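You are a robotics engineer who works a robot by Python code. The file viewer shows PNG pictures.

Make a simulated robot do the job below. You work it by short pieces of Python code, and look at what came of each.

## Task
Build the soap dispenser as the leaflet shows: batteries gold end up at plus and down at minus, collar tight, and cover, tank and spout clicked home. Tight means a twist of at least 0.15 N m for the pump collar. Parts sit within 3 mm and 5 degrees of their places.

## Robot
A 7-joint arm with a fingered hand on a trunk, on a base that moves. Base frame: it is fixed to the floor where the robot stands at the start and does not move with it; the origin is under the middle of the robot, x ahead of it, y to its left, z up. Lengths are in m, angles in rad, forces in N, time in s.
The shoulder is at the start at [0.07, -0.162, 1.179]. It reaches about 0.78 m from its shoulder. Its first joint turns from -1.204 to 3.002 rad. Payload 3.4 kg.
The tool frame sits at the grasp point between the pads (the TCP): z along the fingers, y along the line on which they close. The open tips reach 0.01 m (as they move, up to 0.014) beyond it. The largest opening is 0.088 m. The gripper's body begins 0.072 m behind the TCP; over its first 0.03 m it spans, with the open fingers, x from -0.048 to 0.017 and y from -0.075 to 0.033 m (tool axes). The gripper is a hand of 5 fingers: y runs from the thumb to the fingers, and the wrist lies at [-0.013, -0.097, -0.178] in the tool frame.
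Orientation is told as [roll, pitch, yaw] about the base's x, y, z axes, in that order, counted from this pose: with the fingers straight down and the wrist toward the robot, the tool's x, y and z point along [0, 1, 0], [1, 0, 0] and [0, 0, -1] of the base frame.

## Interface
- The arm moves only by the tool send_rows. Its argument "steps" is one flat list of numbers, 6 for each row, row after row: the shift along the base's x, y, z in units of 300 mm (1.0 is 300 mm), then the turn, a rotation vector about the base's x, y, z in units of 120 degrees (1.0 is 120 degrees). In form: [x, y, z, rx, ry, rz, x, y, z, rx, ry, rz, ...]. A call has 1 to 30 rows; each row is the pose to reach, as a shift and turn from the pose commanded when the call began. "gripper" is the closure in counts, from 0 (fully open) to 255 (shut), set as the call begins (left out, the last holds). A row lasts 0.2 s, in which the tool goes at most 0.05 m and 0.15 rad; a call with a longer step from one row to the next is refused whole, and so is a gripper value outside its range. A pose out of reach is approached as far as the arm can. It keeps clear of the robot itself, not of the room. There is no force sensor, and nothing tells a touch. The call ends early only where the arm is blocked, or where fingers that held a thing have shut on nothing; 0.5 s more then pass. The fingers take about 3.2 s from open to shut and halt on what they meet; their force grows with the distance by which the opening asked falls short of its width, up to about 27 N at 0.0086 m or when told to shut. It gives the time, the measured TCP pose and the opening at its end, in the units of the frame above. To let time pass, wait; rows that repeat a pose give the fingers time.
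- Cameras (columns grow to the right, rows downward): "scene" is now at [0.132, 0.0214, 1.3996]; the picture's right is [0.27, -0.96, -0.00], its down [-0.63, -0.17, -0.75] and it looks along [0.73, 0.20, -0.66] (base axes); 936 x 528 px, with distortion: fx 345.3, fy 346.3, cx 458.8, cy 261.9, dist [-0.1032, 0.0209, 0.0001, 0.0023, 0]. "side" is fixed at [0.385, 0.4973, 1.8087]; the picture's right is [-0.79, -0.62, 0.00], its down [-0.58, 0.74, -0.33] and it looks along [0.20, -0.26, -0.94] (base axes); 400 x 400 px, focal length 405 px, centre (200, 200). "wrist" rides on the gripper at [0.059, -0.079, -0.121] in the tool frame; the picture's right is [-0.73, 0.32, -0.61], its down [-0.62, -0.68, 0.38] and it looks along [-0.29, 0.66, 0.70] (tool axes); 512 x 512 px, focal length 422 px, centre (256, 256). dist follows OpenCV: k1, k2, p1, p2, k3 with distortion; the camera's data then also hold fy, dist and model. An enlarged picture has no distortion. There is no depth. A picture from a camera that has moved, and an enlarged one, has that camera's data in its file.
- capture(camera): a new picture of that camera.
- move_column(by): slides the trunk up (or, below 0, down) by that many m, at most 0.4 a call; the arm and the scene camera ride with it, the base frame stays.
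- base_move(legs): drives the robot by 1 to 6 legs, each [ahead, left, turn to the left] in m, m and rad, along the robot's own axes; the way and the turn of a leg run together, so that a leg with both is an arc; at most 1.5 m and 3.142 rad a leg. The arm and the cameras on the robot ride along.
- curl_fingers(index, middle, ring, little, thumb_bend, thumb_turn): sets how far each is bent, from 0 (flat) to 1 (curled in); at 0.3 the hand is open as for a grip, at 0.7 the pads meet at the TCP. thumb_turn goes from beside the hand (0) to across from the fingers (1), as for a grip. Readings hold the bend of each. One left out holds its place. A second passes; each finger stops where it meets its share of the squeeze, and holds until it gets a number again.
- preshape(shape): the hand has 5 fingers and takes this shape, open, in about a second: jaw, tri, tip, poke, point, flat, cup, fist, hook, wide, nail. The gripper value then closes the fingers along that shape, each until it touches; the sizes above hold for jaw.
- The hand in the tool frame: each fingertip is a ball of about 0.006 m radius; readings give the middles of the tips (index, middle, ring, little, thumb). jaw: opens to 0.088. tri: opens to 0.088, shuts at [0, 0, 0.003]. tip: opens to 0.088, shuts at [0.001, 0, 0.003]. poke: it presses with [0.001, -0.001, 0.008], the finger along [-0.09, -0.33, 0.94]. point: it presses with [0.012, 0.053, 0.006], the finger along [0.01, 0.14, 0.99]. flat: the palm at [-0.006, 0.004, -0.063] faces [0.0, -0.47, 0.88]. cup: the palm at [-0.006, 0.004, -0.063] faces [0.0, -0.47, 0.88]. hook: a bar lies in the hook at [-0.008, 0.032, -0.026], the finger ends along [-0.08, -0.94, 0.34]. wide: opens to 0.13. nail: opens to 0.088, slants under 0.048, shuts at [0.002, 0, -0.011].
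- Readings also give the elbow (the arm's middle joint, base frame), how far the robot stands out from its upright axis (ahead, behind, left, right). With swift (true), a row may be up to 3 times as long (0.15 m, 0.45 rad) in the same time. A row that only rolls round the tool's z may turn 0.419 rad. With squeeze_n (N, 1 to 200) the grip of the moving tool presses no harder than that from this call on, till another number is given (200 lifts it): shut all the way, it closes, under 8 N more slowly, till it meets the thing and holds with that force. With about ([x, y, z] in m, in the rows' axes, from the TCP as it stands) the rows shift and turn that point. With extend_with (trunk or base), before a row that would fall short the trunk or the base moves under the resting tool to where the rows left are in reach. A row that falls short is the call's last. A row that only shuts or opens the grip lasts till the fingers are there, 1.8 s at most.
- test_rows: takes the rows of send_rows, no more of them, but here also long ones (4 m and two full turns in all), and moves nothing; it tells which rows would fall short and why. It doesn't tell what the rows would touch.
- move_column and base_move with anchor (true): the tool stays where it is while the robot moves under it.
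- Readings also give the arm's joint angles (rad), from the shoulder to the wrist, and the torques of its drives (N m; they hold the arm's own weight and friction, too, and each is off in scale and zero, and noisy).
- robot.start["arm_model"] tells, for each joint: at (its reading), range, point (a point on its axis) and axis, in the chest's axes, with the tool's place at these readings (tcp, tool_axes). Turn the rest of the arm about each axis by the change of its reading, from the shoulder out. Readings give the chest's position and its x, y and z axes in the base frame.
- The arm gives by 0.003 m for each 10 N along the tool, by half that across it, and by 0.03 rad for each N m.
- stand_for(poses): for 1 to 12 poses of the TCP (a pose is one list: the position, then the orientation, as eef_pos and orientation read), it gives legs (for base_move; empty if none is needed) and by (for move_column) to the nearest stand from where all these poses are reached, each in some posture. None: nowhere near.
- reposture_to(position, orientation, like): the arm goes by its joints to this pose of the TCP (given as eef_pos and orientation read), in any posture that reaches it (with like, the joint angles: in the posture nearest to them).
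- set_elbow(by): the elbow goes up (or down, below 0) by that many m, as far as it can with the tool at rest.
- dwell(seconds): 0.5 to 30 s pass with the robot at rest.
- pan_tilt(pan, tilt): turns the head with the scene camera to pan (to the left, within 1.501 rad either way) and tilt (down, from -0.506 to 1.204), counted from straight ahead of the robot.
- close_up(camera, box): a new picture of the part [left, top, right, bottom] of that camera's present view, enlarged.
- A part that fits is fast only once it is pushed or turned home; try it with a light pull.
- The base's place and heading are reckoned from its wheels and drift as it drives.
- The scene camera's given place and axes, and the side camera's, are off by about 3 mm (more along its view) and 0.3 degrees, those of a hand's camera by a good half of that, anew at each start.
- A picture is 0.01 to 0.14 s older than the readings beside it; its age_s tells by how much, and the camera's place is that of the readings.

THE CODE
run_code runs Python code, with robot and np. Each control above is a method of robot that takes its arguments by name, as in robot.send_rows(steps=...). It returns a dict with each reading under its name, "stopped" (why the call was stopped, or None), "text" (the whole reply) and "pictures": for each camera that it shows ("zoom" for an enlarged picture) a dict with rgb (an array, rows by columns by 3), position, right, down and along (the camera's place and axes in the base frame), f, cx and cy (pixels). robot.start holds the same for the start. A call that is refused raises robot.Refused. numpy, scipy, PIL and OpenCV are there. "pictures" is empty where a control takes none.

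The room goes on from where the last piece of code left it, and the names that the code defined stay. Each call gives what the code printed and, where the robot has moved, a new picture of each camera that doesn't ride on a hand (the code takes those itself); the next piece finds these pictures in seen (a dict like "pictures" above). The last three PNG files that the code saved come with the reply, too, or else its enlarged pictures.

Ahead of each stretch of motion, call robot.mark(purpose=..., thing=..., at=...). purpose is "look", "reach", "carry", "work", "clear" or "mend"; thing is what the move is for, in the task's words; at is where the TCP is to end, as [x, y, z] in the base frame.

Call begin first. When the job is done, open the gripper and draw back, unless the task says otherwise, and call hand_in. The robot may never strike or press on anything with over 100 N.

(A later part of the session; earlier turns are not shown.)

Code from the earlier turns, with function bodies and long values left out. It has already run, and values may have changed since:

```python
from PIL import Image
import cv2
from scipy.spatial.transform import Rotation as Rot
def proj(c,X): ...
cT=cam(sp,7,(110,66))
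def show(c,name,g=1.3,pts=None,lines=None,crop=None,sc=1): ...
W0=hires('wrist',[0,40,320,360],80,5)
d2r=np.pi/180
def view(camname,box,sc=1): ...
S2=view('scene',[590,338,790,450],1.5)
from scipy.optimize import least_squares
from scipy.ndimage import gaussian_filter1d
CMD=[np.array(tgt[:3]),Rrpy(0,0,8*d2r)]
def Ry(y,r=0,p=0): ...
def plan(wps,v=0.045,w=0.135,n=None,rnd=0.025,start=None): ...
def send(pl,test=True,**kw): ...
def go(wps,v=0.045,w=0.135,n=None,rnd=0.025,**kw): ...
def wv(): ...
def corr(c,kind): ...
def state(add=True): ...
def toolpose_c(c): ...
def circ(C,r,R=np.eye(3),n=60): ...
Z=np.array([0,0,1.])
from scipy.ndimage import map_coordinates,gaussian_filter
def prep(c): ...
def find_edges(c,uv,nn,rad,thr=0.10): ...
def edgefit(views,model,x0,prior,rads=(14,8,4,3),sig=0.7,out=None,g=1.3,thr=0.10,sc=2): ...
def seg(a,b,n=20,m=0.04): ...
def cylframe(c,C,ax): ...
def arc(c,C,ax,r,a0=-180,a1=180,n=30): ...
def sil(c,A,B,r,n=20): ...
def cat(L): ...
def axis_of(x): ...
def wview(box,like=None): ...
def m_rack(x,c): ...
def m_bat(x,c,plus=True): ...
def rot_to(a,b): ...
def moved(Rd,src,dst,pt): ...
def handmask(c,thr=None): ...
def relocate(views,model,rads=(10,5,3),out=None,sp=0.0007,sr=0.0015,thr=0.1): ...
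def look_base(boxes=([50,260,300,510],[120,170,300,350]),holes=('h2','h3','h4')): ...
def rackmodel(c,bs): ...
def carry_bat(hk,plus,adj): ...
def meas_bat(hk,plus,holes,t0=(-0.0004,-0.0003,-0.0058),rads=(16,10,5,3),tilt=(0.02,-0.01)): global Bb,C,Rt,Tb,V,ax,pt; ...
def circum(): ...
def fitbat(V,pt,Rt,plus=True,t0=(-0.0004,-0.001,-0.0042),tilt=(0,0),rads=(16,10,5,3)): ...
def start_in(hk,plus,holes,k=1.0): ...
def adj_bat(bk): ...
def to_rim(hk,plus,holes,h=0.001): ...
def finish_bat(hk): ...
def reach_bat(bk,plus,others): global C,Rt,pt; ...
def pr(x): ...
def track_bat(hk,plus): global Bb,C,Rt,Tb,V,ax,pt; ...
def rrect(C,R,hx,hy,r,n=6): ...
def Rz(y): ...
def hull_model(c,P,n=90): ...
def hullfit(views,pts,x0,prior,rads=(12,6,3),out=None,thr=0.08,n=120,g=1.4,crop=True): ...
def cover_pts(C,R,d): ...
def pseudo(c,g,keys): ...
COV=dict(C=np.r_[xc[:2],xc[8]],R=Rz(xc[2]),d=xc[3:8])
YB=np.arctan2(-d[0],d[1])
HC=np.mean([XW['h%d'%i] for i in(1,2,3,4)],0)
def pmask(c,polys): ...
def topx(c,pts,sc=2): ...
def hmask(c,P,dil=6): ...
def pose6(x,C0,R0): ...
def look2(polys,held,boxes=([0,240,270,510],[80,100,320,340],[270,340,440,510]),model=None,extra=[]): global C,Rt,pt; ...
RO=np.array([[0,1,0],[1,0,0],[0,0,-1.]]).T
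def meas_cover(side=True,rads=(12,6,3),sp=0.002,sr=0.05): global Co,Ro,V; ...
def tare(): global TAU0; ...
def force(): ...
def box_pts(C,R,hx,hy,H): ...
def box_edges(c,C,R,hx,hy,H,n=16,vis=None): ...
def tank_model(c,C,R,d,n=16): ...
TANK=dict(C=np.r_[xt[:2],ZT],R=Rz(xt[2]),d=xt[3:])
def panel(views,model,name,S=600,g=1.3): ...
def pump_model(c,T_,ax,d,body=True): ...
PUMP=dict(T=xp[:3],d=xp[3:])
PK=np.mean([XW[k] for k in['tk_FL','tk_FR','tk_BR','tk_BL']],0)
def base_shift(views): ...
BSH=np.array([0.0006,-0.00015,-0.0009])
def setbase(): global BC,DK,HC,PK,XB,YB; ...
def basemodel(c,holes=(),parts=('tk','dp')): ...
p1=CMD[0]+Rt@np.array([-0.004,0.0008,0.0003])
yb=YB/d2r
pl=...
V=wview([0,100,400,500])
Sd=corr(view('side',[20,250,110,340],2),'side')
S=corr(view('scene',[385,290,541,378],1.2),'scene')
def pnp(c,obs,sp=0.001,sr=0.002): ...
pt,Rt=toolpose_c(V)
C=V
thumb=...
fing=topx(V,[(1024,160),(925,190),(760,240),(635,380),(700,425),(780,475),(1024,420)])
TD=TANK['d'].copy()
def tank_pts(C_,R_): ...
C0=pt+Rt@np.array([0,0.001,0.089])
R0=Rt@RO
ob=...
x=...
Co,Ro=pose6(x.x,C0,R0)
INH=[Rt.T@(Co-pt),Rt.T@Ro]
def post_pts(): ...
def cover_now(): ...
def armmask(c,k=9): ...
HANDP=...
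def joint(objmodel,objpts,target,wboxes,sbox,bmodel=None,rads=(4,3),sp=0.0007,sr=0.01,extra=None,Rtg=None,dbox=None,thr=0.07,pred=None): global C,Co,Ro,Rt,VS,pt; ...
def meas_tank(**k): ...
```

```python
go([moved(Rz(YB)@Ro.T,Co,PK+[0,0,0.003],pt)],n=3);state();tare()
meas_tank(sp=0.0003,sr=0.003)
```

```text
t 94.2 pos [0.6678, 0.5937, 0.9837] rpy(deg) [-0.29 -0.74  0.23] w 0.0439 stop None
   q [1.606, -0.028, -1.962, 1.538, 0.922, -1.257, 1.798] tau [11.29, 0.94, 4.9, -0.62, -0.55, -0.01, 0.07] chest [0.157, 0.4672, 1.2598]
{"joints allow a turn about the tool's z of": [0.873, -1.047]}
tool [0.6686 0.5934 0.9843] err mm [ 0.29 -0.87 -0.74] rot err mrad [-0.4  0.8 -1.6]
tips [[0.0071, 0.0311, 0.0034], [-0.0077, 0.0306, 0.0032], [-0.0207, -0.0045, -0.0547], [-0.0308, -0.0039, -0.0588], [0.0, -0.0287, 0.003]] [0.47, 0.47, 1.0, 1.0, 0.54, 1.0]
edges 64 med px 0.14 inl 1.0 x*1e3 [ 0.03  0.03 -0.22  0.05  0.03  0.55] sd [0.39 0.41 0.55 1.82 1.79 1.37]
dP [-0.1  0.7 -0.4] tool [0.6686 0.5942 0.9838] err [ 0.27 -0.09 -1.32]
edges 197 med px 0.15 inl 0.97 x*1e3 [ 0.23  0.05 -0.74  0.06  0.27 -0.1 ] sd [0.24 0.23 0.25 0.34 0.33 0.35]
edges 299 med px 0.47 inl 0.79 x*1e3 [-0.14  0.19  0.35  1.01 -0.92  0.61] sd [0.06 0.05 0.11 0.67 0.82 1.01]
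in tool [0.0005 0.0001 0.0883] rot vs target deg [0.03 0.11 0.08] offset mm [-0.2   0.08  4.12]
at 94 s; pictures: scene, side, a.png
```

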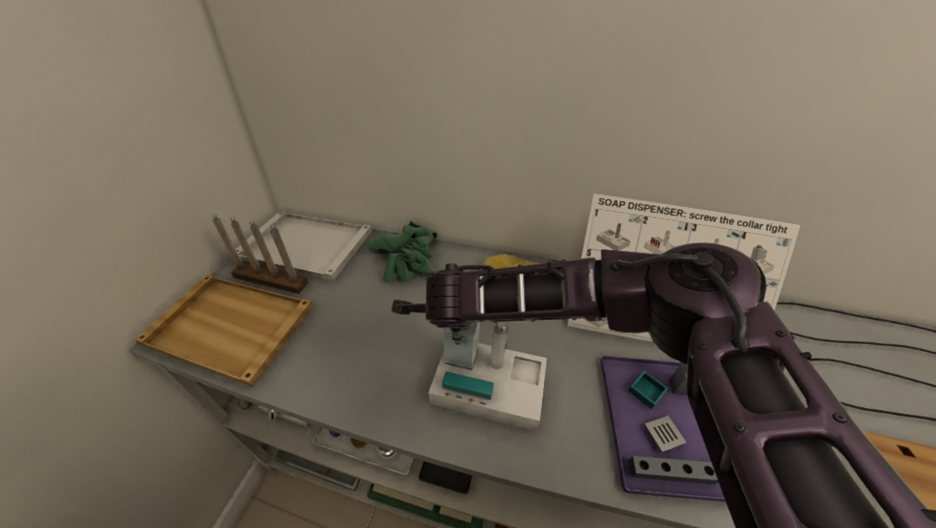

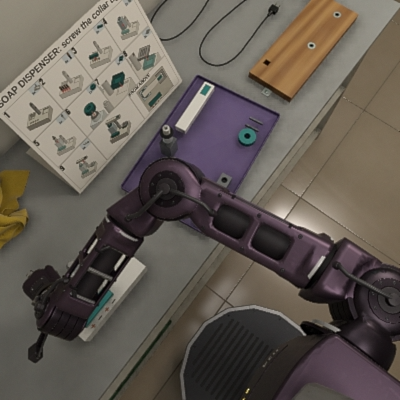

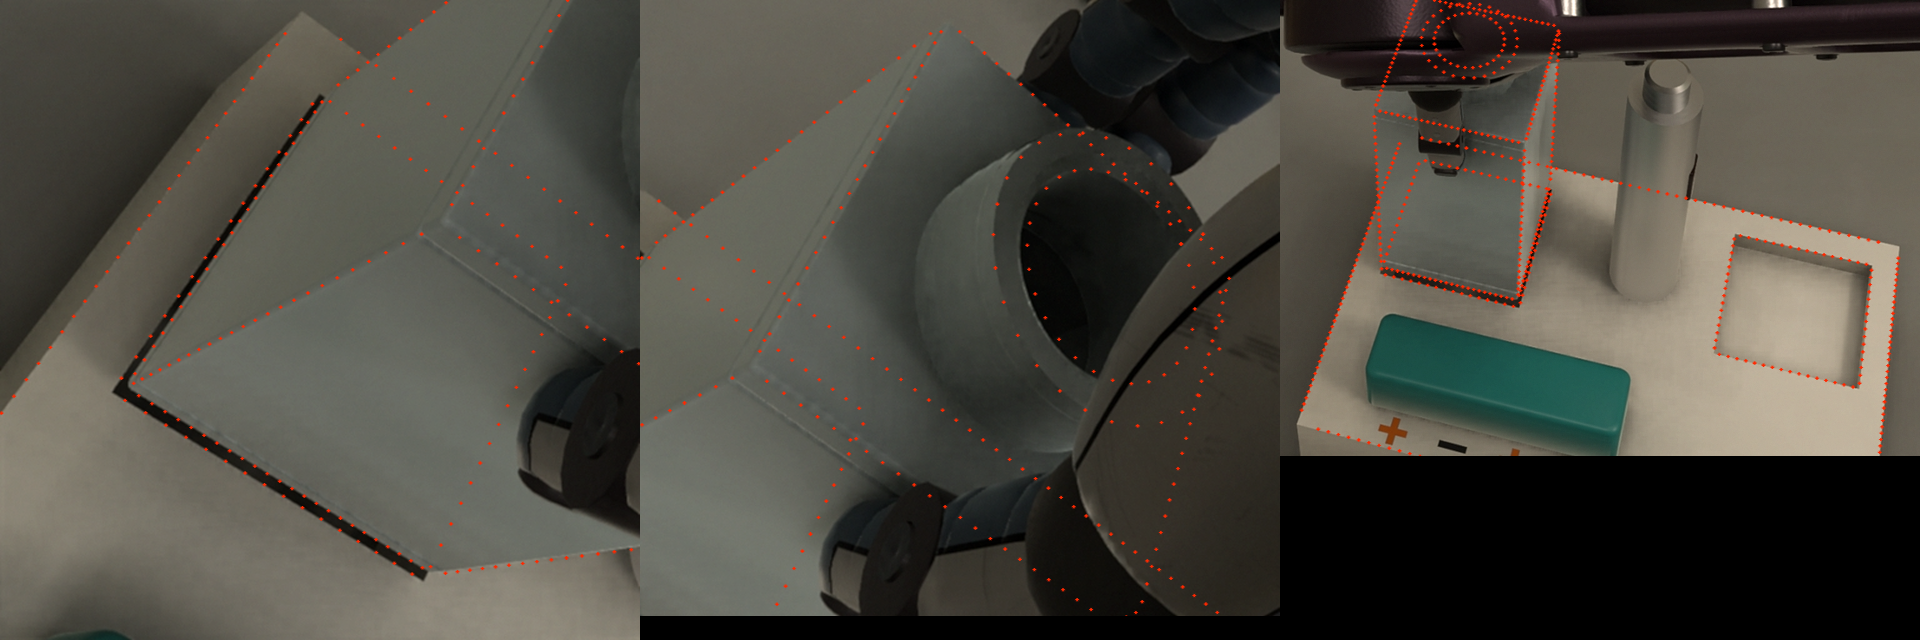

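```python
p=CMD[0]+[0.0002,0.0002,0]
send([(p-[0,0,dd],CMD[1]) for dd in (0.001,0.003,0.0055,0.008,0.011)]);state();force()
meas_tank(sp=0.0005,sr=0.005)
```

```text
t 95.6 pos [0.6698, 0.5941, 0.9752] rpy(deg) [-0.29 -0.74  0.23] w 0.0439 stop None
   q [1.569, -0.026, -1.948, 1.524, 0.892, -1.264, 1.785] tau [11.52, 1.08, 5.1, -0.73, -0.54, -0.03, 0.07] chest [0.1577, 0.4661, 1.2582]
{"joints allow a turn about the tool's z of": [0.698, -1.047]}
tool [0.6678 0.5943 0.9744] err mm [-0.74 -0.17  0.29] rot err mrad [-0.7 -0.6  0.1]
tips [[0.0071, 0.0311, 0.0034], [-0.0077, 0.0306, 0.0032], [-0.0207, -0.0045, -0.0547], [-0.0308, -0.0039, -0.0588], [0.0, -0.0287, 0.003]] [0.47, 0.47, 1.0, 1.0, 0.54, 1.0]
force by hand N [ 0.2 -0.1  0.7] moment [-0.    0.09 -0.  ]
edges 29 med px 0.05 inl 1.0 x*1e3 [-0.2  -0.03  0.31 -0.06 -0.05  0.25] sd [0.49 0.4  0.69 1.85 1.81 1.71]
dP [-0.3 -3.1  1. ] tool [0.6673 0.5912 0.9757] err [-1.22 -3.27  1.62]
edges 173 med px 0.12 inl 0.99 x*1e3 [ 0.35  0.01 -0.34  0.05  0.06 -0.15] sd [0.24 0.23 0.25 0.34 0.33 0.36]
edges 146 med px 0.39 inl 0.77 x*1e3 [ 0.53 -0.52 -0.32 -4.64 -2.58  4.06] sd [0.15 0.09 0.16 1.02 1.62 1.09]
in tool [0.     0.0006 0.0886] rot vs target deg [-0.27 -0.13  0.39] offset mm [-0.83 -3.45 -4.25]
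at 96 s; pictures: scene, side, a.png
```

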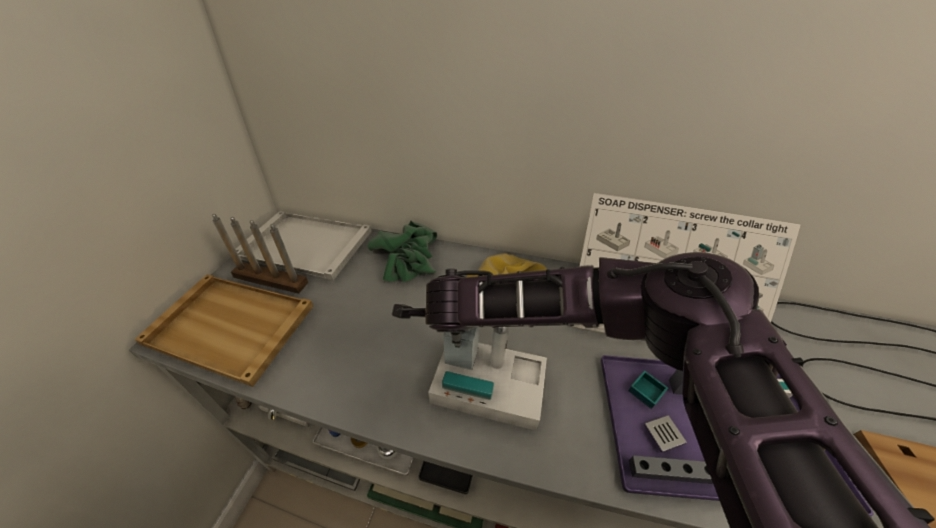

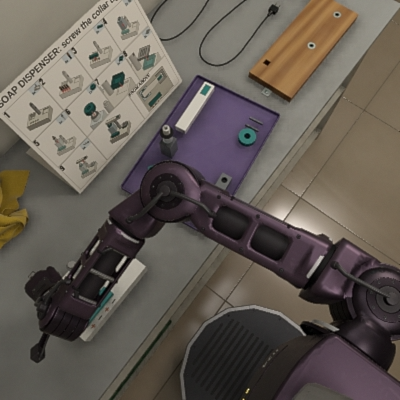

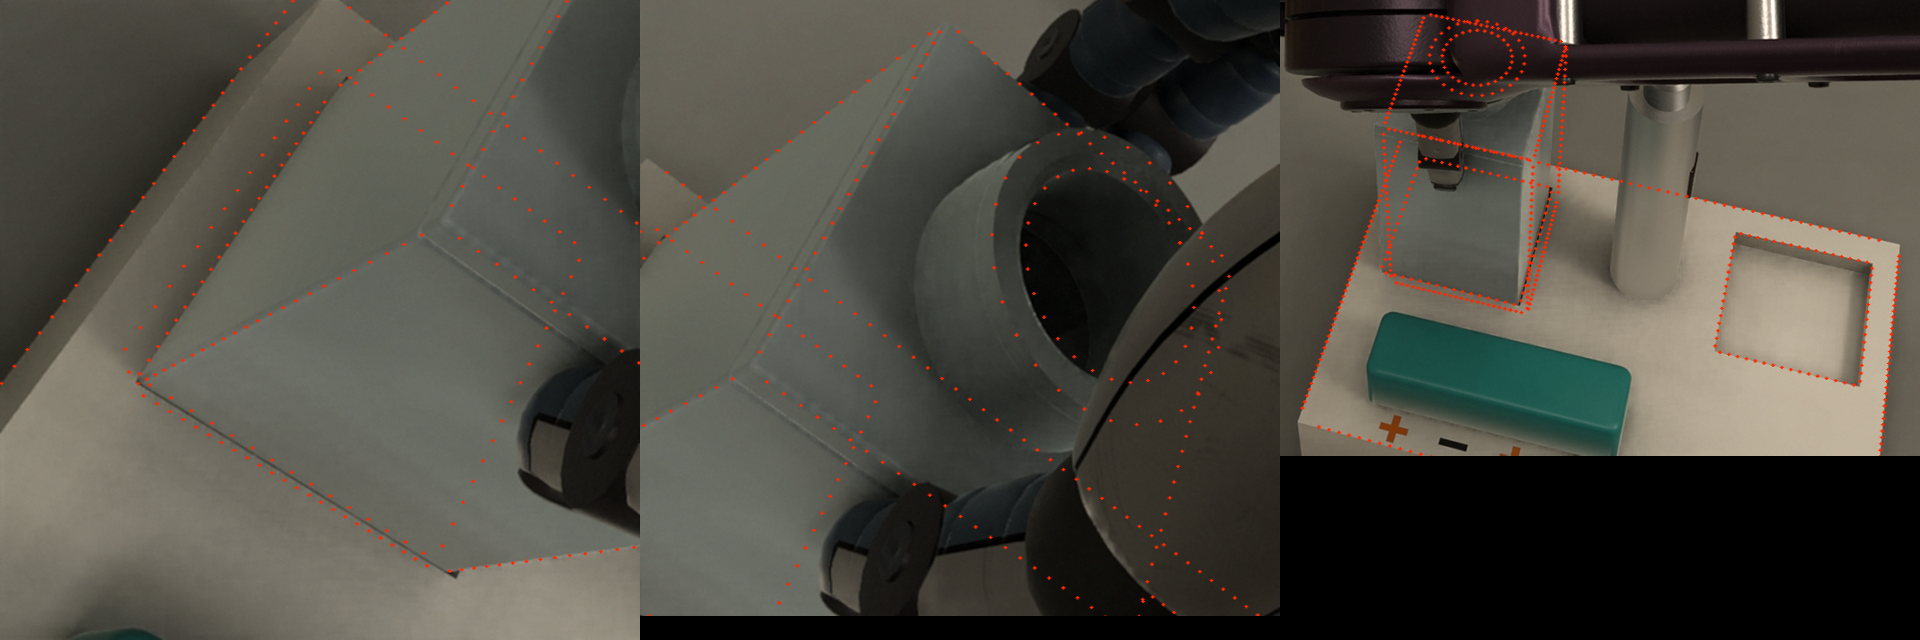

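```python
INH=[np.array([0.0005,0.0001,0.0884]),INH[1]]
def tank_z(z0,out='a.png'):
    S=corr(view('scene',[400,310,556,398]),'scene');p_,R_=toolpose_c(corr(wv(),'wrist'))
    mo=armmask(S)|hmask(S,p_+HANDP@R_.T,3);S['mask']=mo|hmask(S,tank_pts(PK+z0*Z,Rz(YB)),4)|hmask(S,post_pts(),4)|hmask(S,cover_now(),4)
    relocate([S],basemodel,rads=(4,3),sp=0.0004,sr=0.0004);S['mask']=mo
    def m(x,c):
        P=box_pts(PK+x[0]*Z,Rz(YB),TD[0],TD[0],TD[1]);Q=P-0.004*Z
        return cat([seg(P[5],P[6],40),seg(P[6],P[7],20),seg(P[4],P[5],20)])
    lg=prep(S);zs=np.arange(z0-0.008,z0+0.008,0.0001);prof=[]
    for z in zs:
        uv=proj(S,seg(*box_pts(PK+z*Z,Rz(YB),TD[0],TD[0],TD[1])[[5,6]],80)[0]);ok=~mo[uv[:,1].astype(int),uv[:,0].astype(int)]
        prof.append(map_coordinates(lg[1],[uv[ok,1]-.5,uv[ok,0]-.5],order=1).mean() if ok.any() else np.nan)
    prof=np.array(prof);d2=-np.gradient(np.gradient(gaussian_filter1d(prof,2)))
    pk=[i for i in range(2,len(zs)-2) if d2[i]>d2[i-1] and d2[i]>=d2[i+1]];pk=sorted(pk,key=lambda i:-d2[i])[:3]
    print('ridge lines at bottom-z mm',[(round(zs[i]*1e3,1),round(float(d2[i]*1e3),1)) for i in pk],'by hand',(p_[2]-0.0884-PK[2])*1e3)
    V=wview([20,215,300,495])
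    Image.fromarray(np.clip(np.hstack([cv2.resize(S['img'][60:480,100:520],(768,768),interpolation=cv2.INTER_CUBIC),cv2.resize(V['img'],(768,768),interpolation=cv2.INTER_CUBIC)])*1.4,0,255).astype(np.uint8)).save(out)
    return V
go([(CMD[0]-[0,0,0.0195],CMD[1])],n=5);state();force()
Va=tank_z(-0.025)
```

```text
t 97.0 pos [0.6684, 0.5949, 0.9559] rpy(deg) [-0.29 -0.74  0.23] w 0.0439 stop None
   q [1.48, -0.023, -1.913, 1.491, 0.81, -1.286, 1.761] tau [10.46, 0.47, 4.42, -0.13, -0.22, 0.05, 0.02] chest [0.1576, 0.4651, 1.2598]
{"joints allow a turn about the tool's z of": [0.698, -1.047]}
tool [0.6686 0.5958 0.9558] err mm [0.07 1.29 1.22] rot err mrad [ 0.4 -1.8 -1.9]
tips [[0.0071, 0.0311, 0.0034], [-0.0077, 0.0306, 0.0032], [-0.0207, -0.0045, -0.0547], [-0.0308, -0.0039, -0.0588], [0.0, -0.0287, 0.003]] [0.47, 0.47, 1.0, 1.0, 0.55, 1.0]
force by hand N [-1.4 -0.  -1.3] moment [-0.02 -0.01  0.02]
edges 168 med px 0.16 inl 0.95 x*1e3 [ 0.33  0.18 -0.41  0.13  0.08 -0.06] sd [0.25 0.23 0.25 0.34 0.33 0.36]
ridge lines at bottom-z mm [(np.float64(-24.1), 9.6), (np.float64(-29.3), 7.5), (np.float64(-32.8), 1.2)] by hand -23.932993978835746
at 97 s; pictures: scene, side, a.png
```

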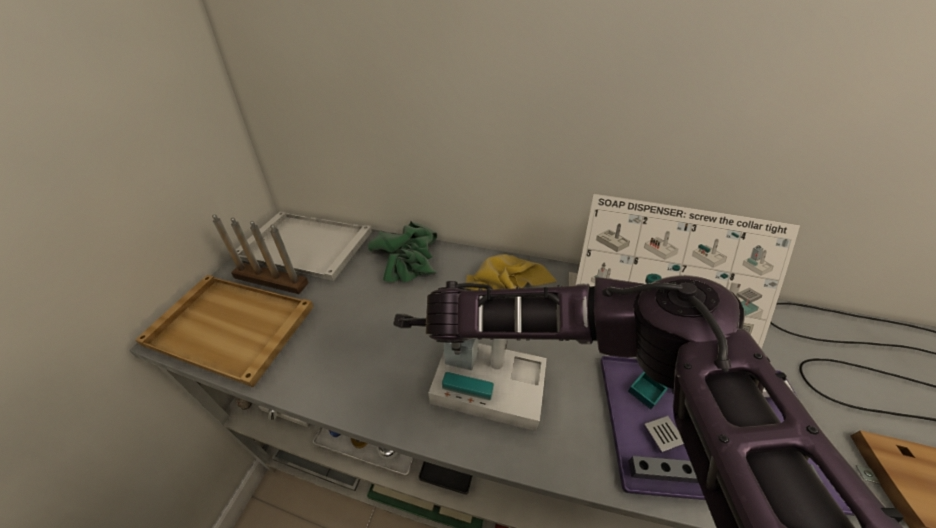

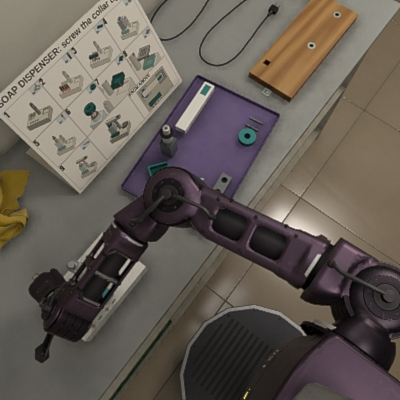

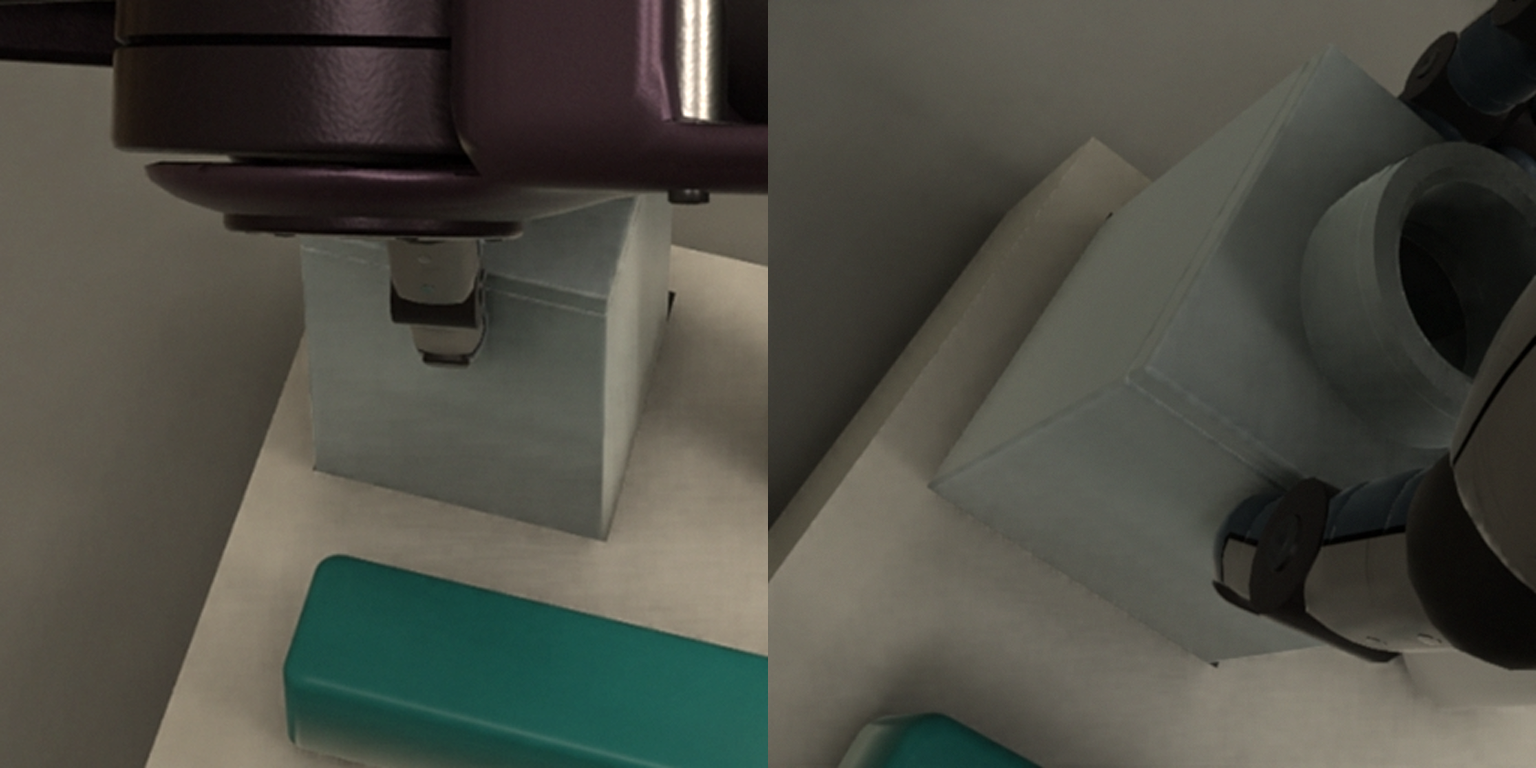

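```python
robot.mark(purpose='work',thing='press the tank home',at=[float(PK[0]),float(PK[1]),0.953])
p=CMD[0]+[0.0003,-0.0005,0]
send([(p-[0,0,dd],CMD[1]) for dd in (0.002,0.0045,0.007,0.0085)]);state();force()
Vb=tank_z(-0.026)
```

```text
t 98.0 pos [0.6686, 0.5943, 0.9535] rpy(deg) [-0.17 -0.97  0.17] w 0.0437 stop None
   q [1.473, -0.021, -1.915, 1.485, 0.799, -1.279, 1.761] tau [5.0, -0.58, 1.23, 0.19, 0.9, 0.15, -0.01] chest [0.1557, 0.4653, 1.2608]
{"joints allow a turn about the tool's z of": [0.698, -1.047]}
tool [0.6688 0.5948 0.952 ] err mm [-0.03  0.88  5.95] rot err mrad [ 3.3 -4.3 -0.2]
tips [[0.0071, 0.0311, 0.0034], [-0.0077, 0.0306, 0.0032], [-0.0207, -0.0045, -0.0547], [-0.0308, -0.0039, -0.0588], [0.0, -0.0287, 0.003]] [0.47, 0.47, 1.0, 1.0, 0.55, 1.0]
force by hand N [ -1.6   1.6 -13.5] moment [-0.26 -0.09 -0.19]
edges 170 med px 0.16 inl 0.95 x*1e3 [ 0.35  0.1  -0.4   0.09  0.08 -0.08] sd [0.25 0.23 0.25 0.34 0.33 0.36]
ridge lines at bottom-z mm [(np.float64(-24.8), 9.8), (np.float64(-30.0), 6.9), (np.float64(-33.0), 0.5)] by hand -27.69783078282495
at 98 s; pictures: scene, side, a.png
```

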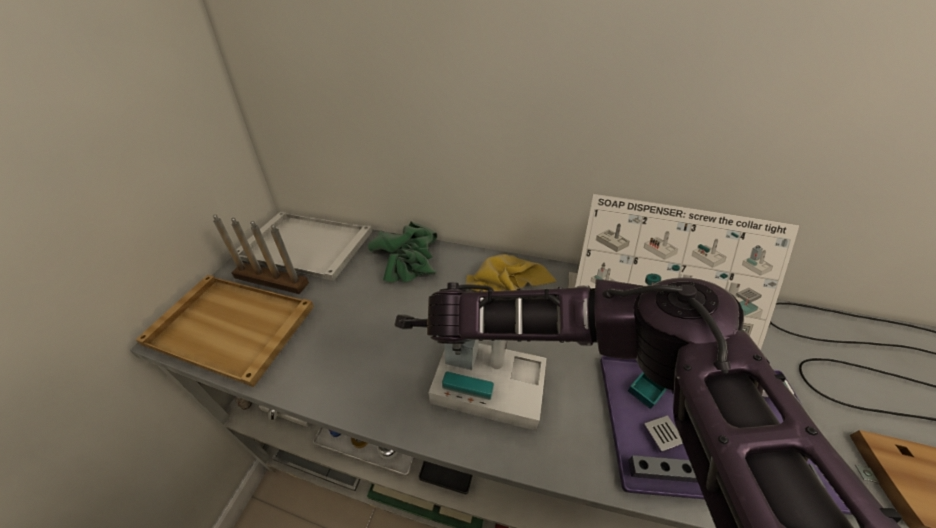

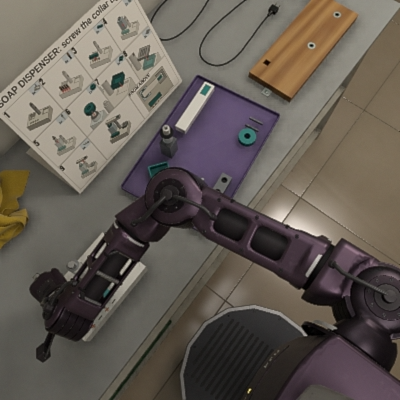

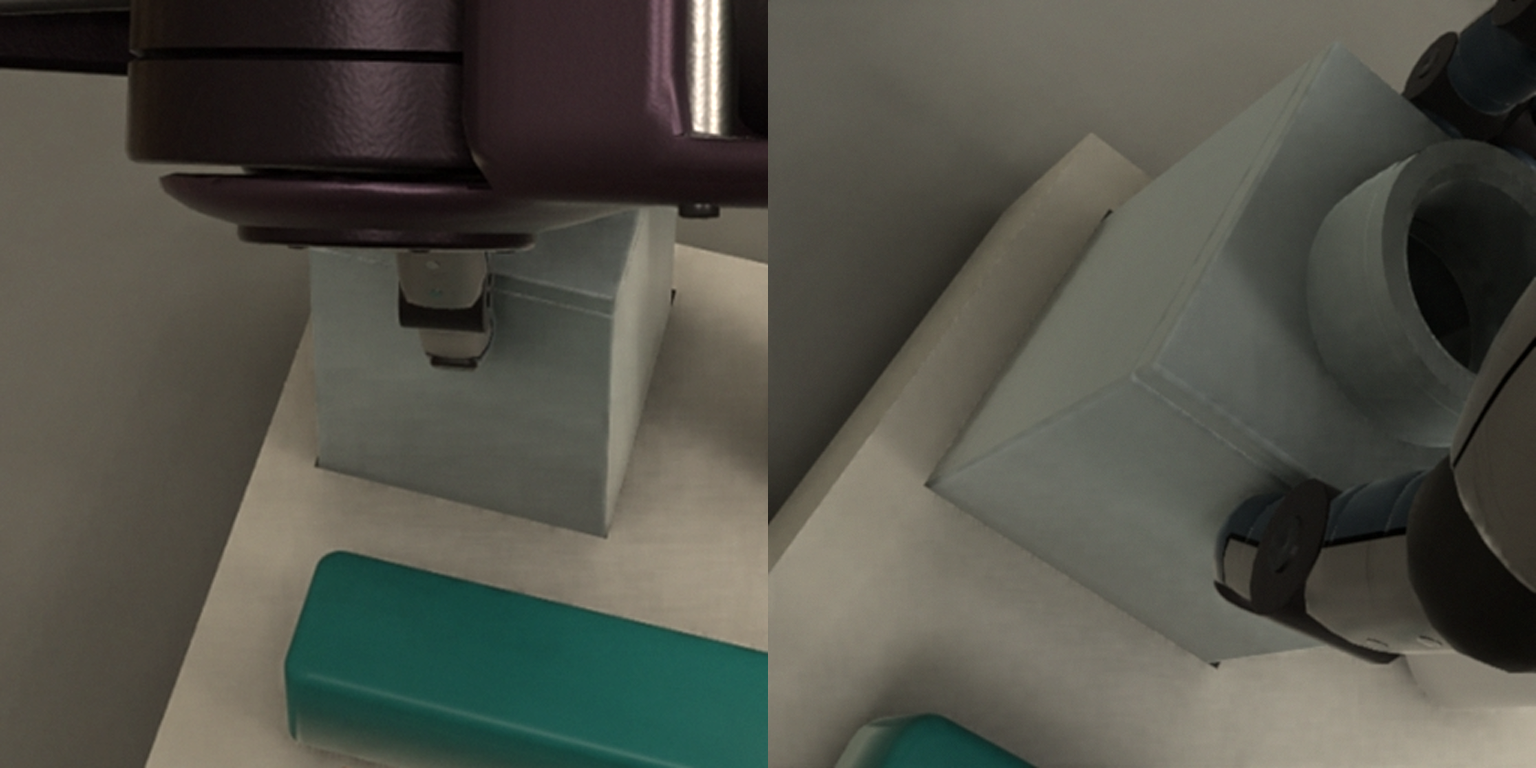

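```python
p=CMD[0].copy()
send([(p-[0,0,0.002],CMD[1]),(p-[0,0,0.0035],CMD[1])]);state();force()
tank_z(-0.026,'b.png')
robot.mark(purpose='work',thing='light pull on the tank',at=[float(PK[0]),float(PK[1]),0.955])
send([(p+[0,0,dd],CMD[1]) for dd in (0.001,0.006,0.0095,0.011)]);state();force()
Vc=tank_z(-0.026)
```

```text
t 98.7 pos [0.6691, 0.5938, 0.9532] rpy(deg) [-0.06 -1.2   0.11] w 0.0437 stop None
   q [1.468, -0.021, -1.915, 1.478, 0.794, -1.276, 1.759] tau [2.73, 0.25, -0.44, 0.08, 1.42, 0.21, -0.15] chest [0.1556, 0.4643, 1.2606]
{"joints allow a turn about the tool's z of": [0.698, -1.047]}
tool [0.6694 0.5948 0.9523] err mm [0.59 0.83 9.69] rot err mrad [ 5.1 -9.7 -2.3]
tips [[0.0071, 0.0311, 0.0034], [-0.0077, 0.0306, 0.0032], [-0.0207, -0.0045, -0.0547], [-0.0308, -0.0039, -0.0588], [0.0001, -0.0291, 0.0021]] [0.47, 0.48, 1.0, 1.0, 0.55, 1.0]
force by hand N [ -0.6   1.  -19.1] moment [-0.21  0.06 -0.05]
edges 170 med px 0.21 inl 0.95 x*1e3 [ 0.51  0.15 -0.45  0.1  -0.01 -0.04] sd [0.25 0.23 0.25 0.34 0.33 0.36]
ridge lines at bottom-z mm [(np.float64(-24.9), 10.2), (np.float64(-30.1), 7.9), (np.float64(-33.2), 0.4)] by hand -27.46315883236894
t 99.6 pos [0.6702, 0.5945, 0.9548] rpy(deg) [-0.17 -0.63  0.23] w 0.0431 stop None
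   q [1.475, -0.017, -1.906, 1.491, 0.808, -1.288, 1.752] tau [14.01, 0.94, 6.27, -0.56, -0.85, -0.13, 0.02] chest [0.1584, 0.4665, 1.2592]
{"joints allow a turn about the tool's z of": [0.698, -1.047]}
tool [0.67   0.5932 0.9544] err mm [ 1.24 -0.73 -2.64] rot err mrad [-1.5  1.6 -0.7]
tips [[0.0071, 0.0311, 0.0034], [-0.0077, 0.0306, 0.0032], [-0.0207, -0.0045, -0.0547], [-0.0308, -0.0039, -0.0588], [-0.0005, -0.0296, 0.0031]] [0.47, 0.48, 1.0, 1.0, 0.55, 1.0]
force by hand N [-0.8 -1.   6.2] moment [0.02 0.12 0.08]
edges 169 med px 0.12 inl 0.98 x*1e3 [ 0.17 -0.06 -0.29  0.01  0.13 -0.16] sd [0.25 0.23 0.25 0.34 0.33 0.36]
ridge lines at bottom-z mm [(np.float64(-24.7), 10.2), (np.float64(-29.9), 7.1), (np.float64(-33.8), 0.7)] by hand -25.293435573317645
at 100 s; pictures: scene, side, b.png, a.png
```

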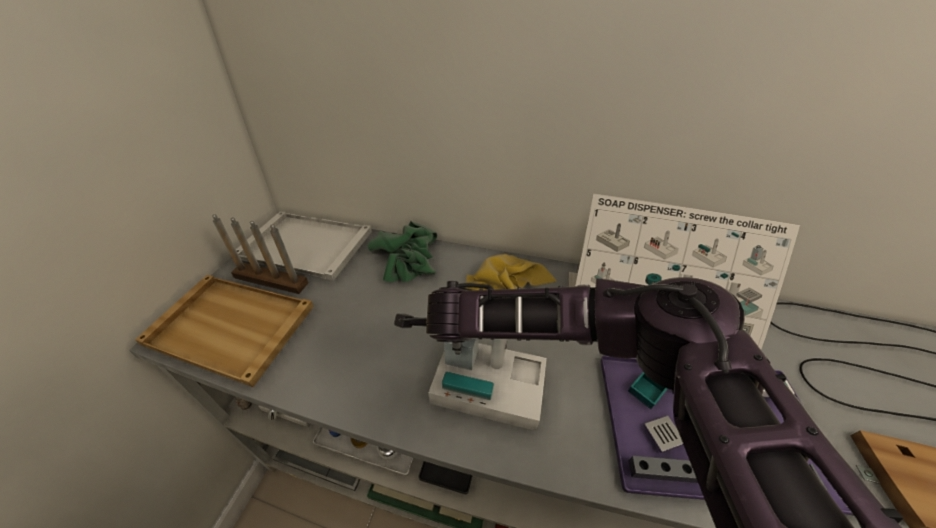

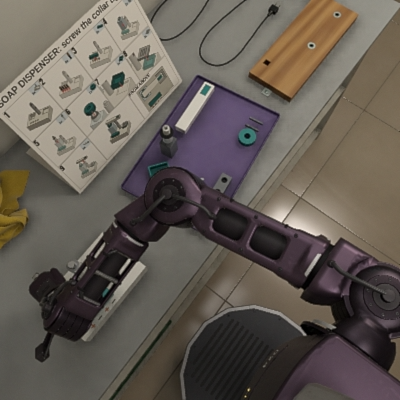

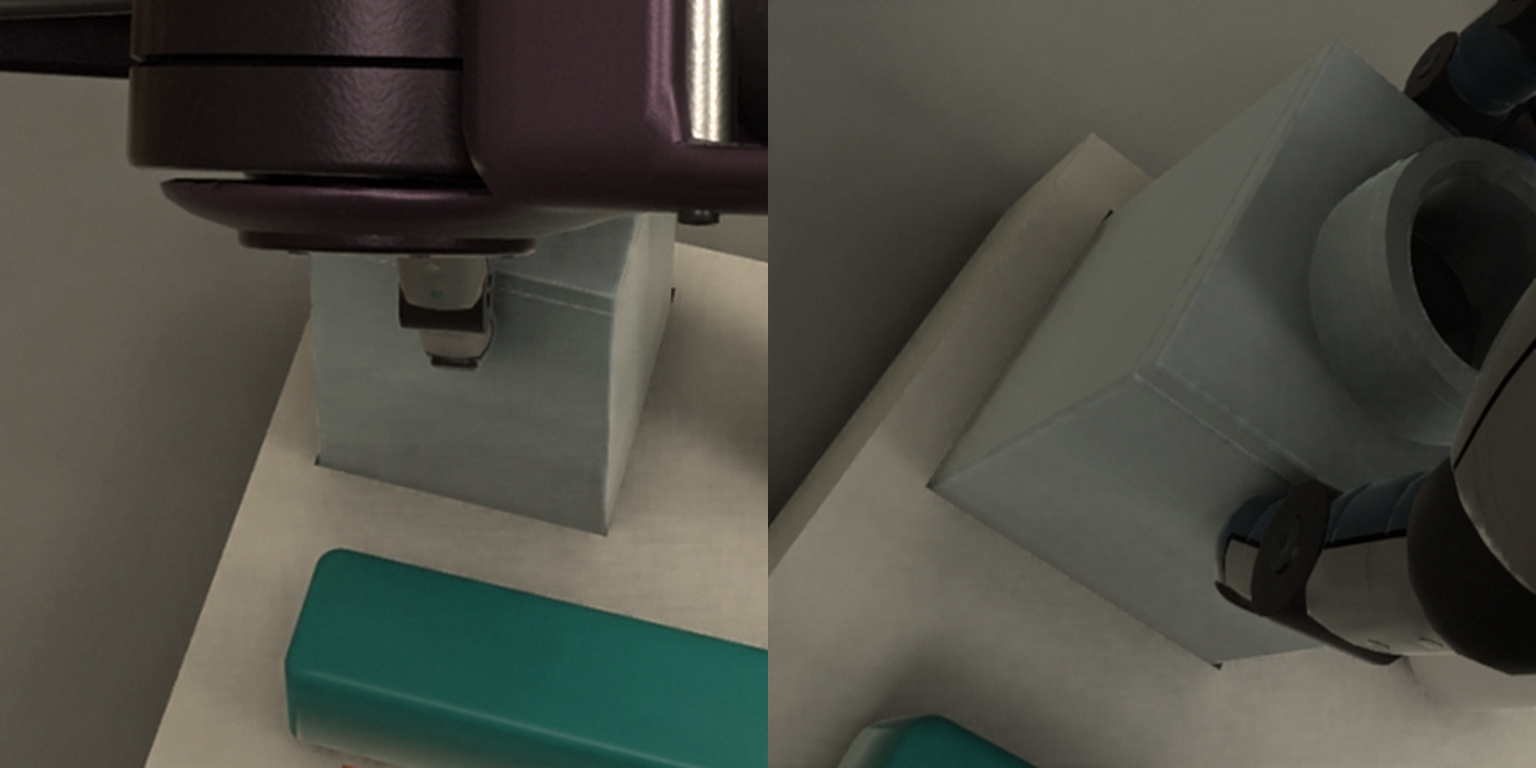

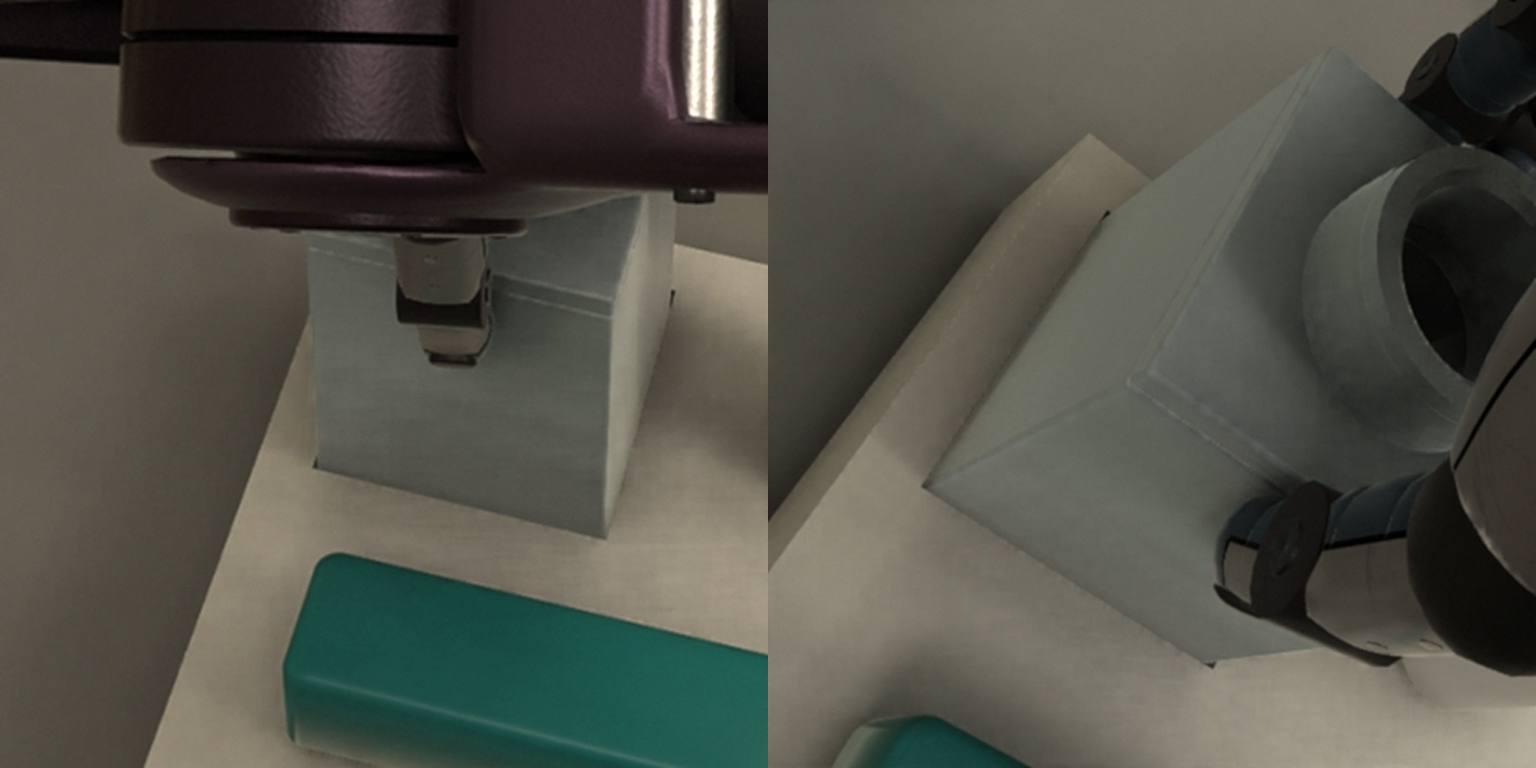

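```python
robot.mark(purpose='clear',thing='tank',at=[float(PK[0]),float(PK[1]),1.04])
send([(CMD[0]-[0,0,0.0025],CMD[1])]*6,gripper=35)
g=PUMP['T']+[0,0,-0.0277+0.0105];print(g)
robot.mark(purpose='reach',thing='pump',at=[float(v) for v in g])
go([(CMD[0]+[0,0,0.092],Ry(0)),((g[0],g[1]+0.002,1.03),Ry(10)),(g,Ry(10))],rnd=0.015,gripper=155)
state()
V=wview([110,220,330,440]);S=corr(view('scene',[620,320,776,408]),'scene')
panel([V,S],lambda c:pump_model(c,PUMP['T'],Z,PUMP['d']),'a.png')
show(V,'b.png',1.3,sc=1.6)
```

```text
t 101.2 pos [0.6684, 0.5941, 0.9547] rpy(deg) [-0.17 -0.74  0.23] w 0.0757 stop None
   q [1.471, -0.019, -1.906, 1.487, 0.803, -1.286, 1.752] tau [11.51, 0.16, 4.96, -0.37, -0.4, -0.05, 0.04] chest [0.1582, 0.4665, 1.2595]
{"joints allow a turn about the tool's z of": [0.698, -1.047]}
[0.732  0.1587 0.9665]
t 105.0 pos [0.7312, 0.1564, 0.9666] rpy(deg) [ 0.06 -0.11  9.97] w 0.0333 stop None
   q [1.649, 1.014, -2.108, 1.482, 1.325, -0.501, 0.51] tau [10.35, 0.42, 4.99, -0.61, -0.13, 0.38, 0.07] chest [0.1578, 0.4644, 1.2593]
{"joints allow a turn about the tool's z of": [2.094, 0.0]}
tool [0.7315 0.1556 0.9661] err mm [-0.52 -3.09 -0.45] rot err mrad [-1.2 -2.7 -0.7]
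tips [[0.0065, 0.0227, 0.0041], [-0.0073, 0.0229, 0.0029], [-0.0213, -0.0055, -0.0464], [-0.0303, -0.0059, -0.0519], [0.0002, -0.0244, 0.0038]] [0.54, 0.55, 0.95, 0.96, 0.55, 1.0]
at 105 s; pictures: scene, side, a.png, b.png
```

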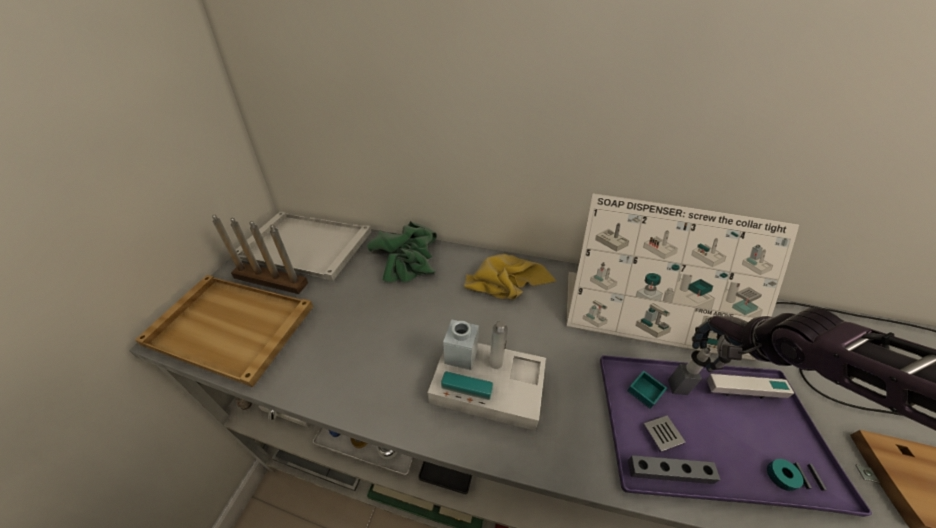

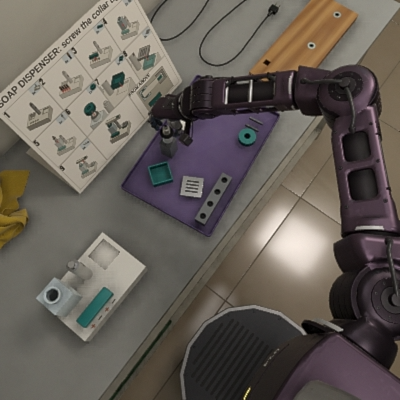

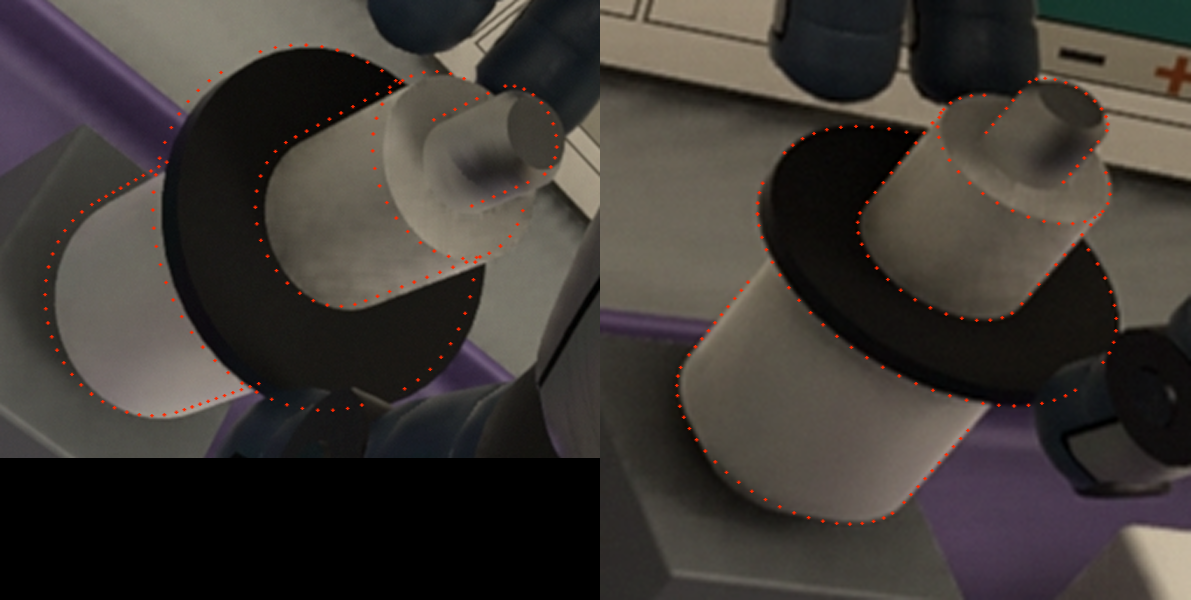

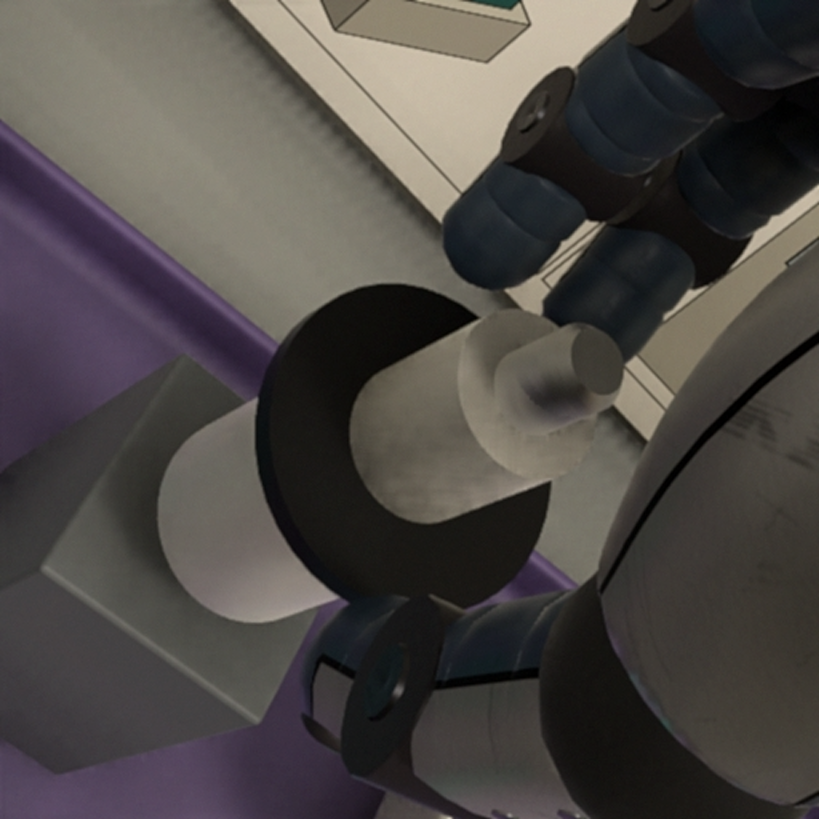

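```python
V['mask']=pmask(V,[topx(V,[(300,660),(350,595),(440,588),(590,585),(600,500),(640,440),(819,270),(819,819),(300,819)],1.6)])
relocate([V],lambda c:pump_model(c,PUMP['T'],Z,PUMP['d']),rads=(10,5,3),sp=0.001);pt,Rt=toolpose_c(V)
xp=edgefit([cT,W0,S2,V,S],lambda x,c:pump_model(c,x[:3],Z,x[3:]),np.r_[PUMP['T'],PUMP['d']],lambda x:np.zeros(1),rads=(4,3),thr=0.06);PUMP=dict(T=xp[:3],d=xp[3:])
print('pump top in tool',Rt.T@(PUMP['T']-pt),(pt-CMD[0])*1e3)
def fixed_views(extra,sbox=[400,300,590,407],dbox=[30,228,155,353]):
    S=corr(view('scene',sbox),'scene');Sd=corr(view('side',dbox),'side');Sz=corr(view('side',[28,255,95,322]),'side')
    for v in(S,Sd):
        v['mask']=np.zeros(v['img'].shape[:2],bool)
        for P in extra+[post_pts(),cover_now()]: v['mask']|=hmask(v,P,4)
    print('base shift:');x=base_shift([Sd]);
    BSH[:]=BSH+x*[1,1,1]-[-0.00005,0.00016,0.0002];setbase()
    relocate([S],basemodel,rads=(4,3),sp=0.0004,sr=0.0004)
    for v in(S,Sd): v.pop('mask')
    return S,Sd,Sz
S,Sd,Sz=fixed_views([tank_pts(PK-0.025*Z,Rz(YB))])
def m(x,c):
    P=box_pts(PK+x[:3],Rz(YB+x[3]),TD[0],TD[0],TD[1]);T_=PK+x[:3]+x[4]*Z
    return cat([seg(P[5],P[6],20),seg(P[6],P[7],20),seg(P[4],P[5],20),arc(c,T_,Z,x[5],n=50),arc(c,T_,Z,x[6],100,260,30)])
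x=edgefit([S,Sz],m,[0,0,-0.025,0,0.111,0.0124,0.0167],lambda x:np.zeros(1),rads=(4,3),thr=0.06)
NECK=PK+x[:3]+x[4]*Z;RN=x[5:7];TZ=x[2];print(NECK)
panel([S,Sz],lambda c:m(x,c),'a.png',g=1.1)
```

```text
edges 162 med px 0.38 inl 0.91 x*1e3 [-0.02  0.57 -0.28  1.49  1.15  0.11] sd [0.24 0.2  0.2  1.04 1.2  1.48]
edges 856 med px 0.23 inl 0.94 x*1e3 [731.96 158.71 983.61   3.95   8.95   8.12  27.5   16.74  30.51  11.9   62.67] sd [0.04 0.02 0.12 0.04 0.13 0.02 0.13 0.04 0.14 0.03 0.15]
pump top in tool [ 0.0022  0.0011 -0.018 ] [-0.675  -2.3297 -0.8954]
base shift:
edges 218 med px 0.16 inl 1.0 x*1e3 [-0.13  0.12  0.54] sd [0.11 0.09 1.61]
PK [0.6698 0.5941 0.8913] DK [0.6707 0.4661 0.8913] post [0.6707 0.5243 1.0108] yaw 0.35694077077748726
edges 196 med px 0.13 inl 1.0 x*1e3 [ 0.4   0.05 -0.44  0.08  0.08 -0.15] sd [0.24 0.23 0.27 0.34 0.33 0.36]
edges 279 med px 0.32 inl 0.91 x*1e3 [  0.02   0.11 -25.59  -1.91 110.46  12.34  17.51] sd [0.14 0.06 0.31 3.45 0.22 0.06 0.1 ]
[0.6698 0.5942 0.9762]
at 105 s; pictures: a.png
```

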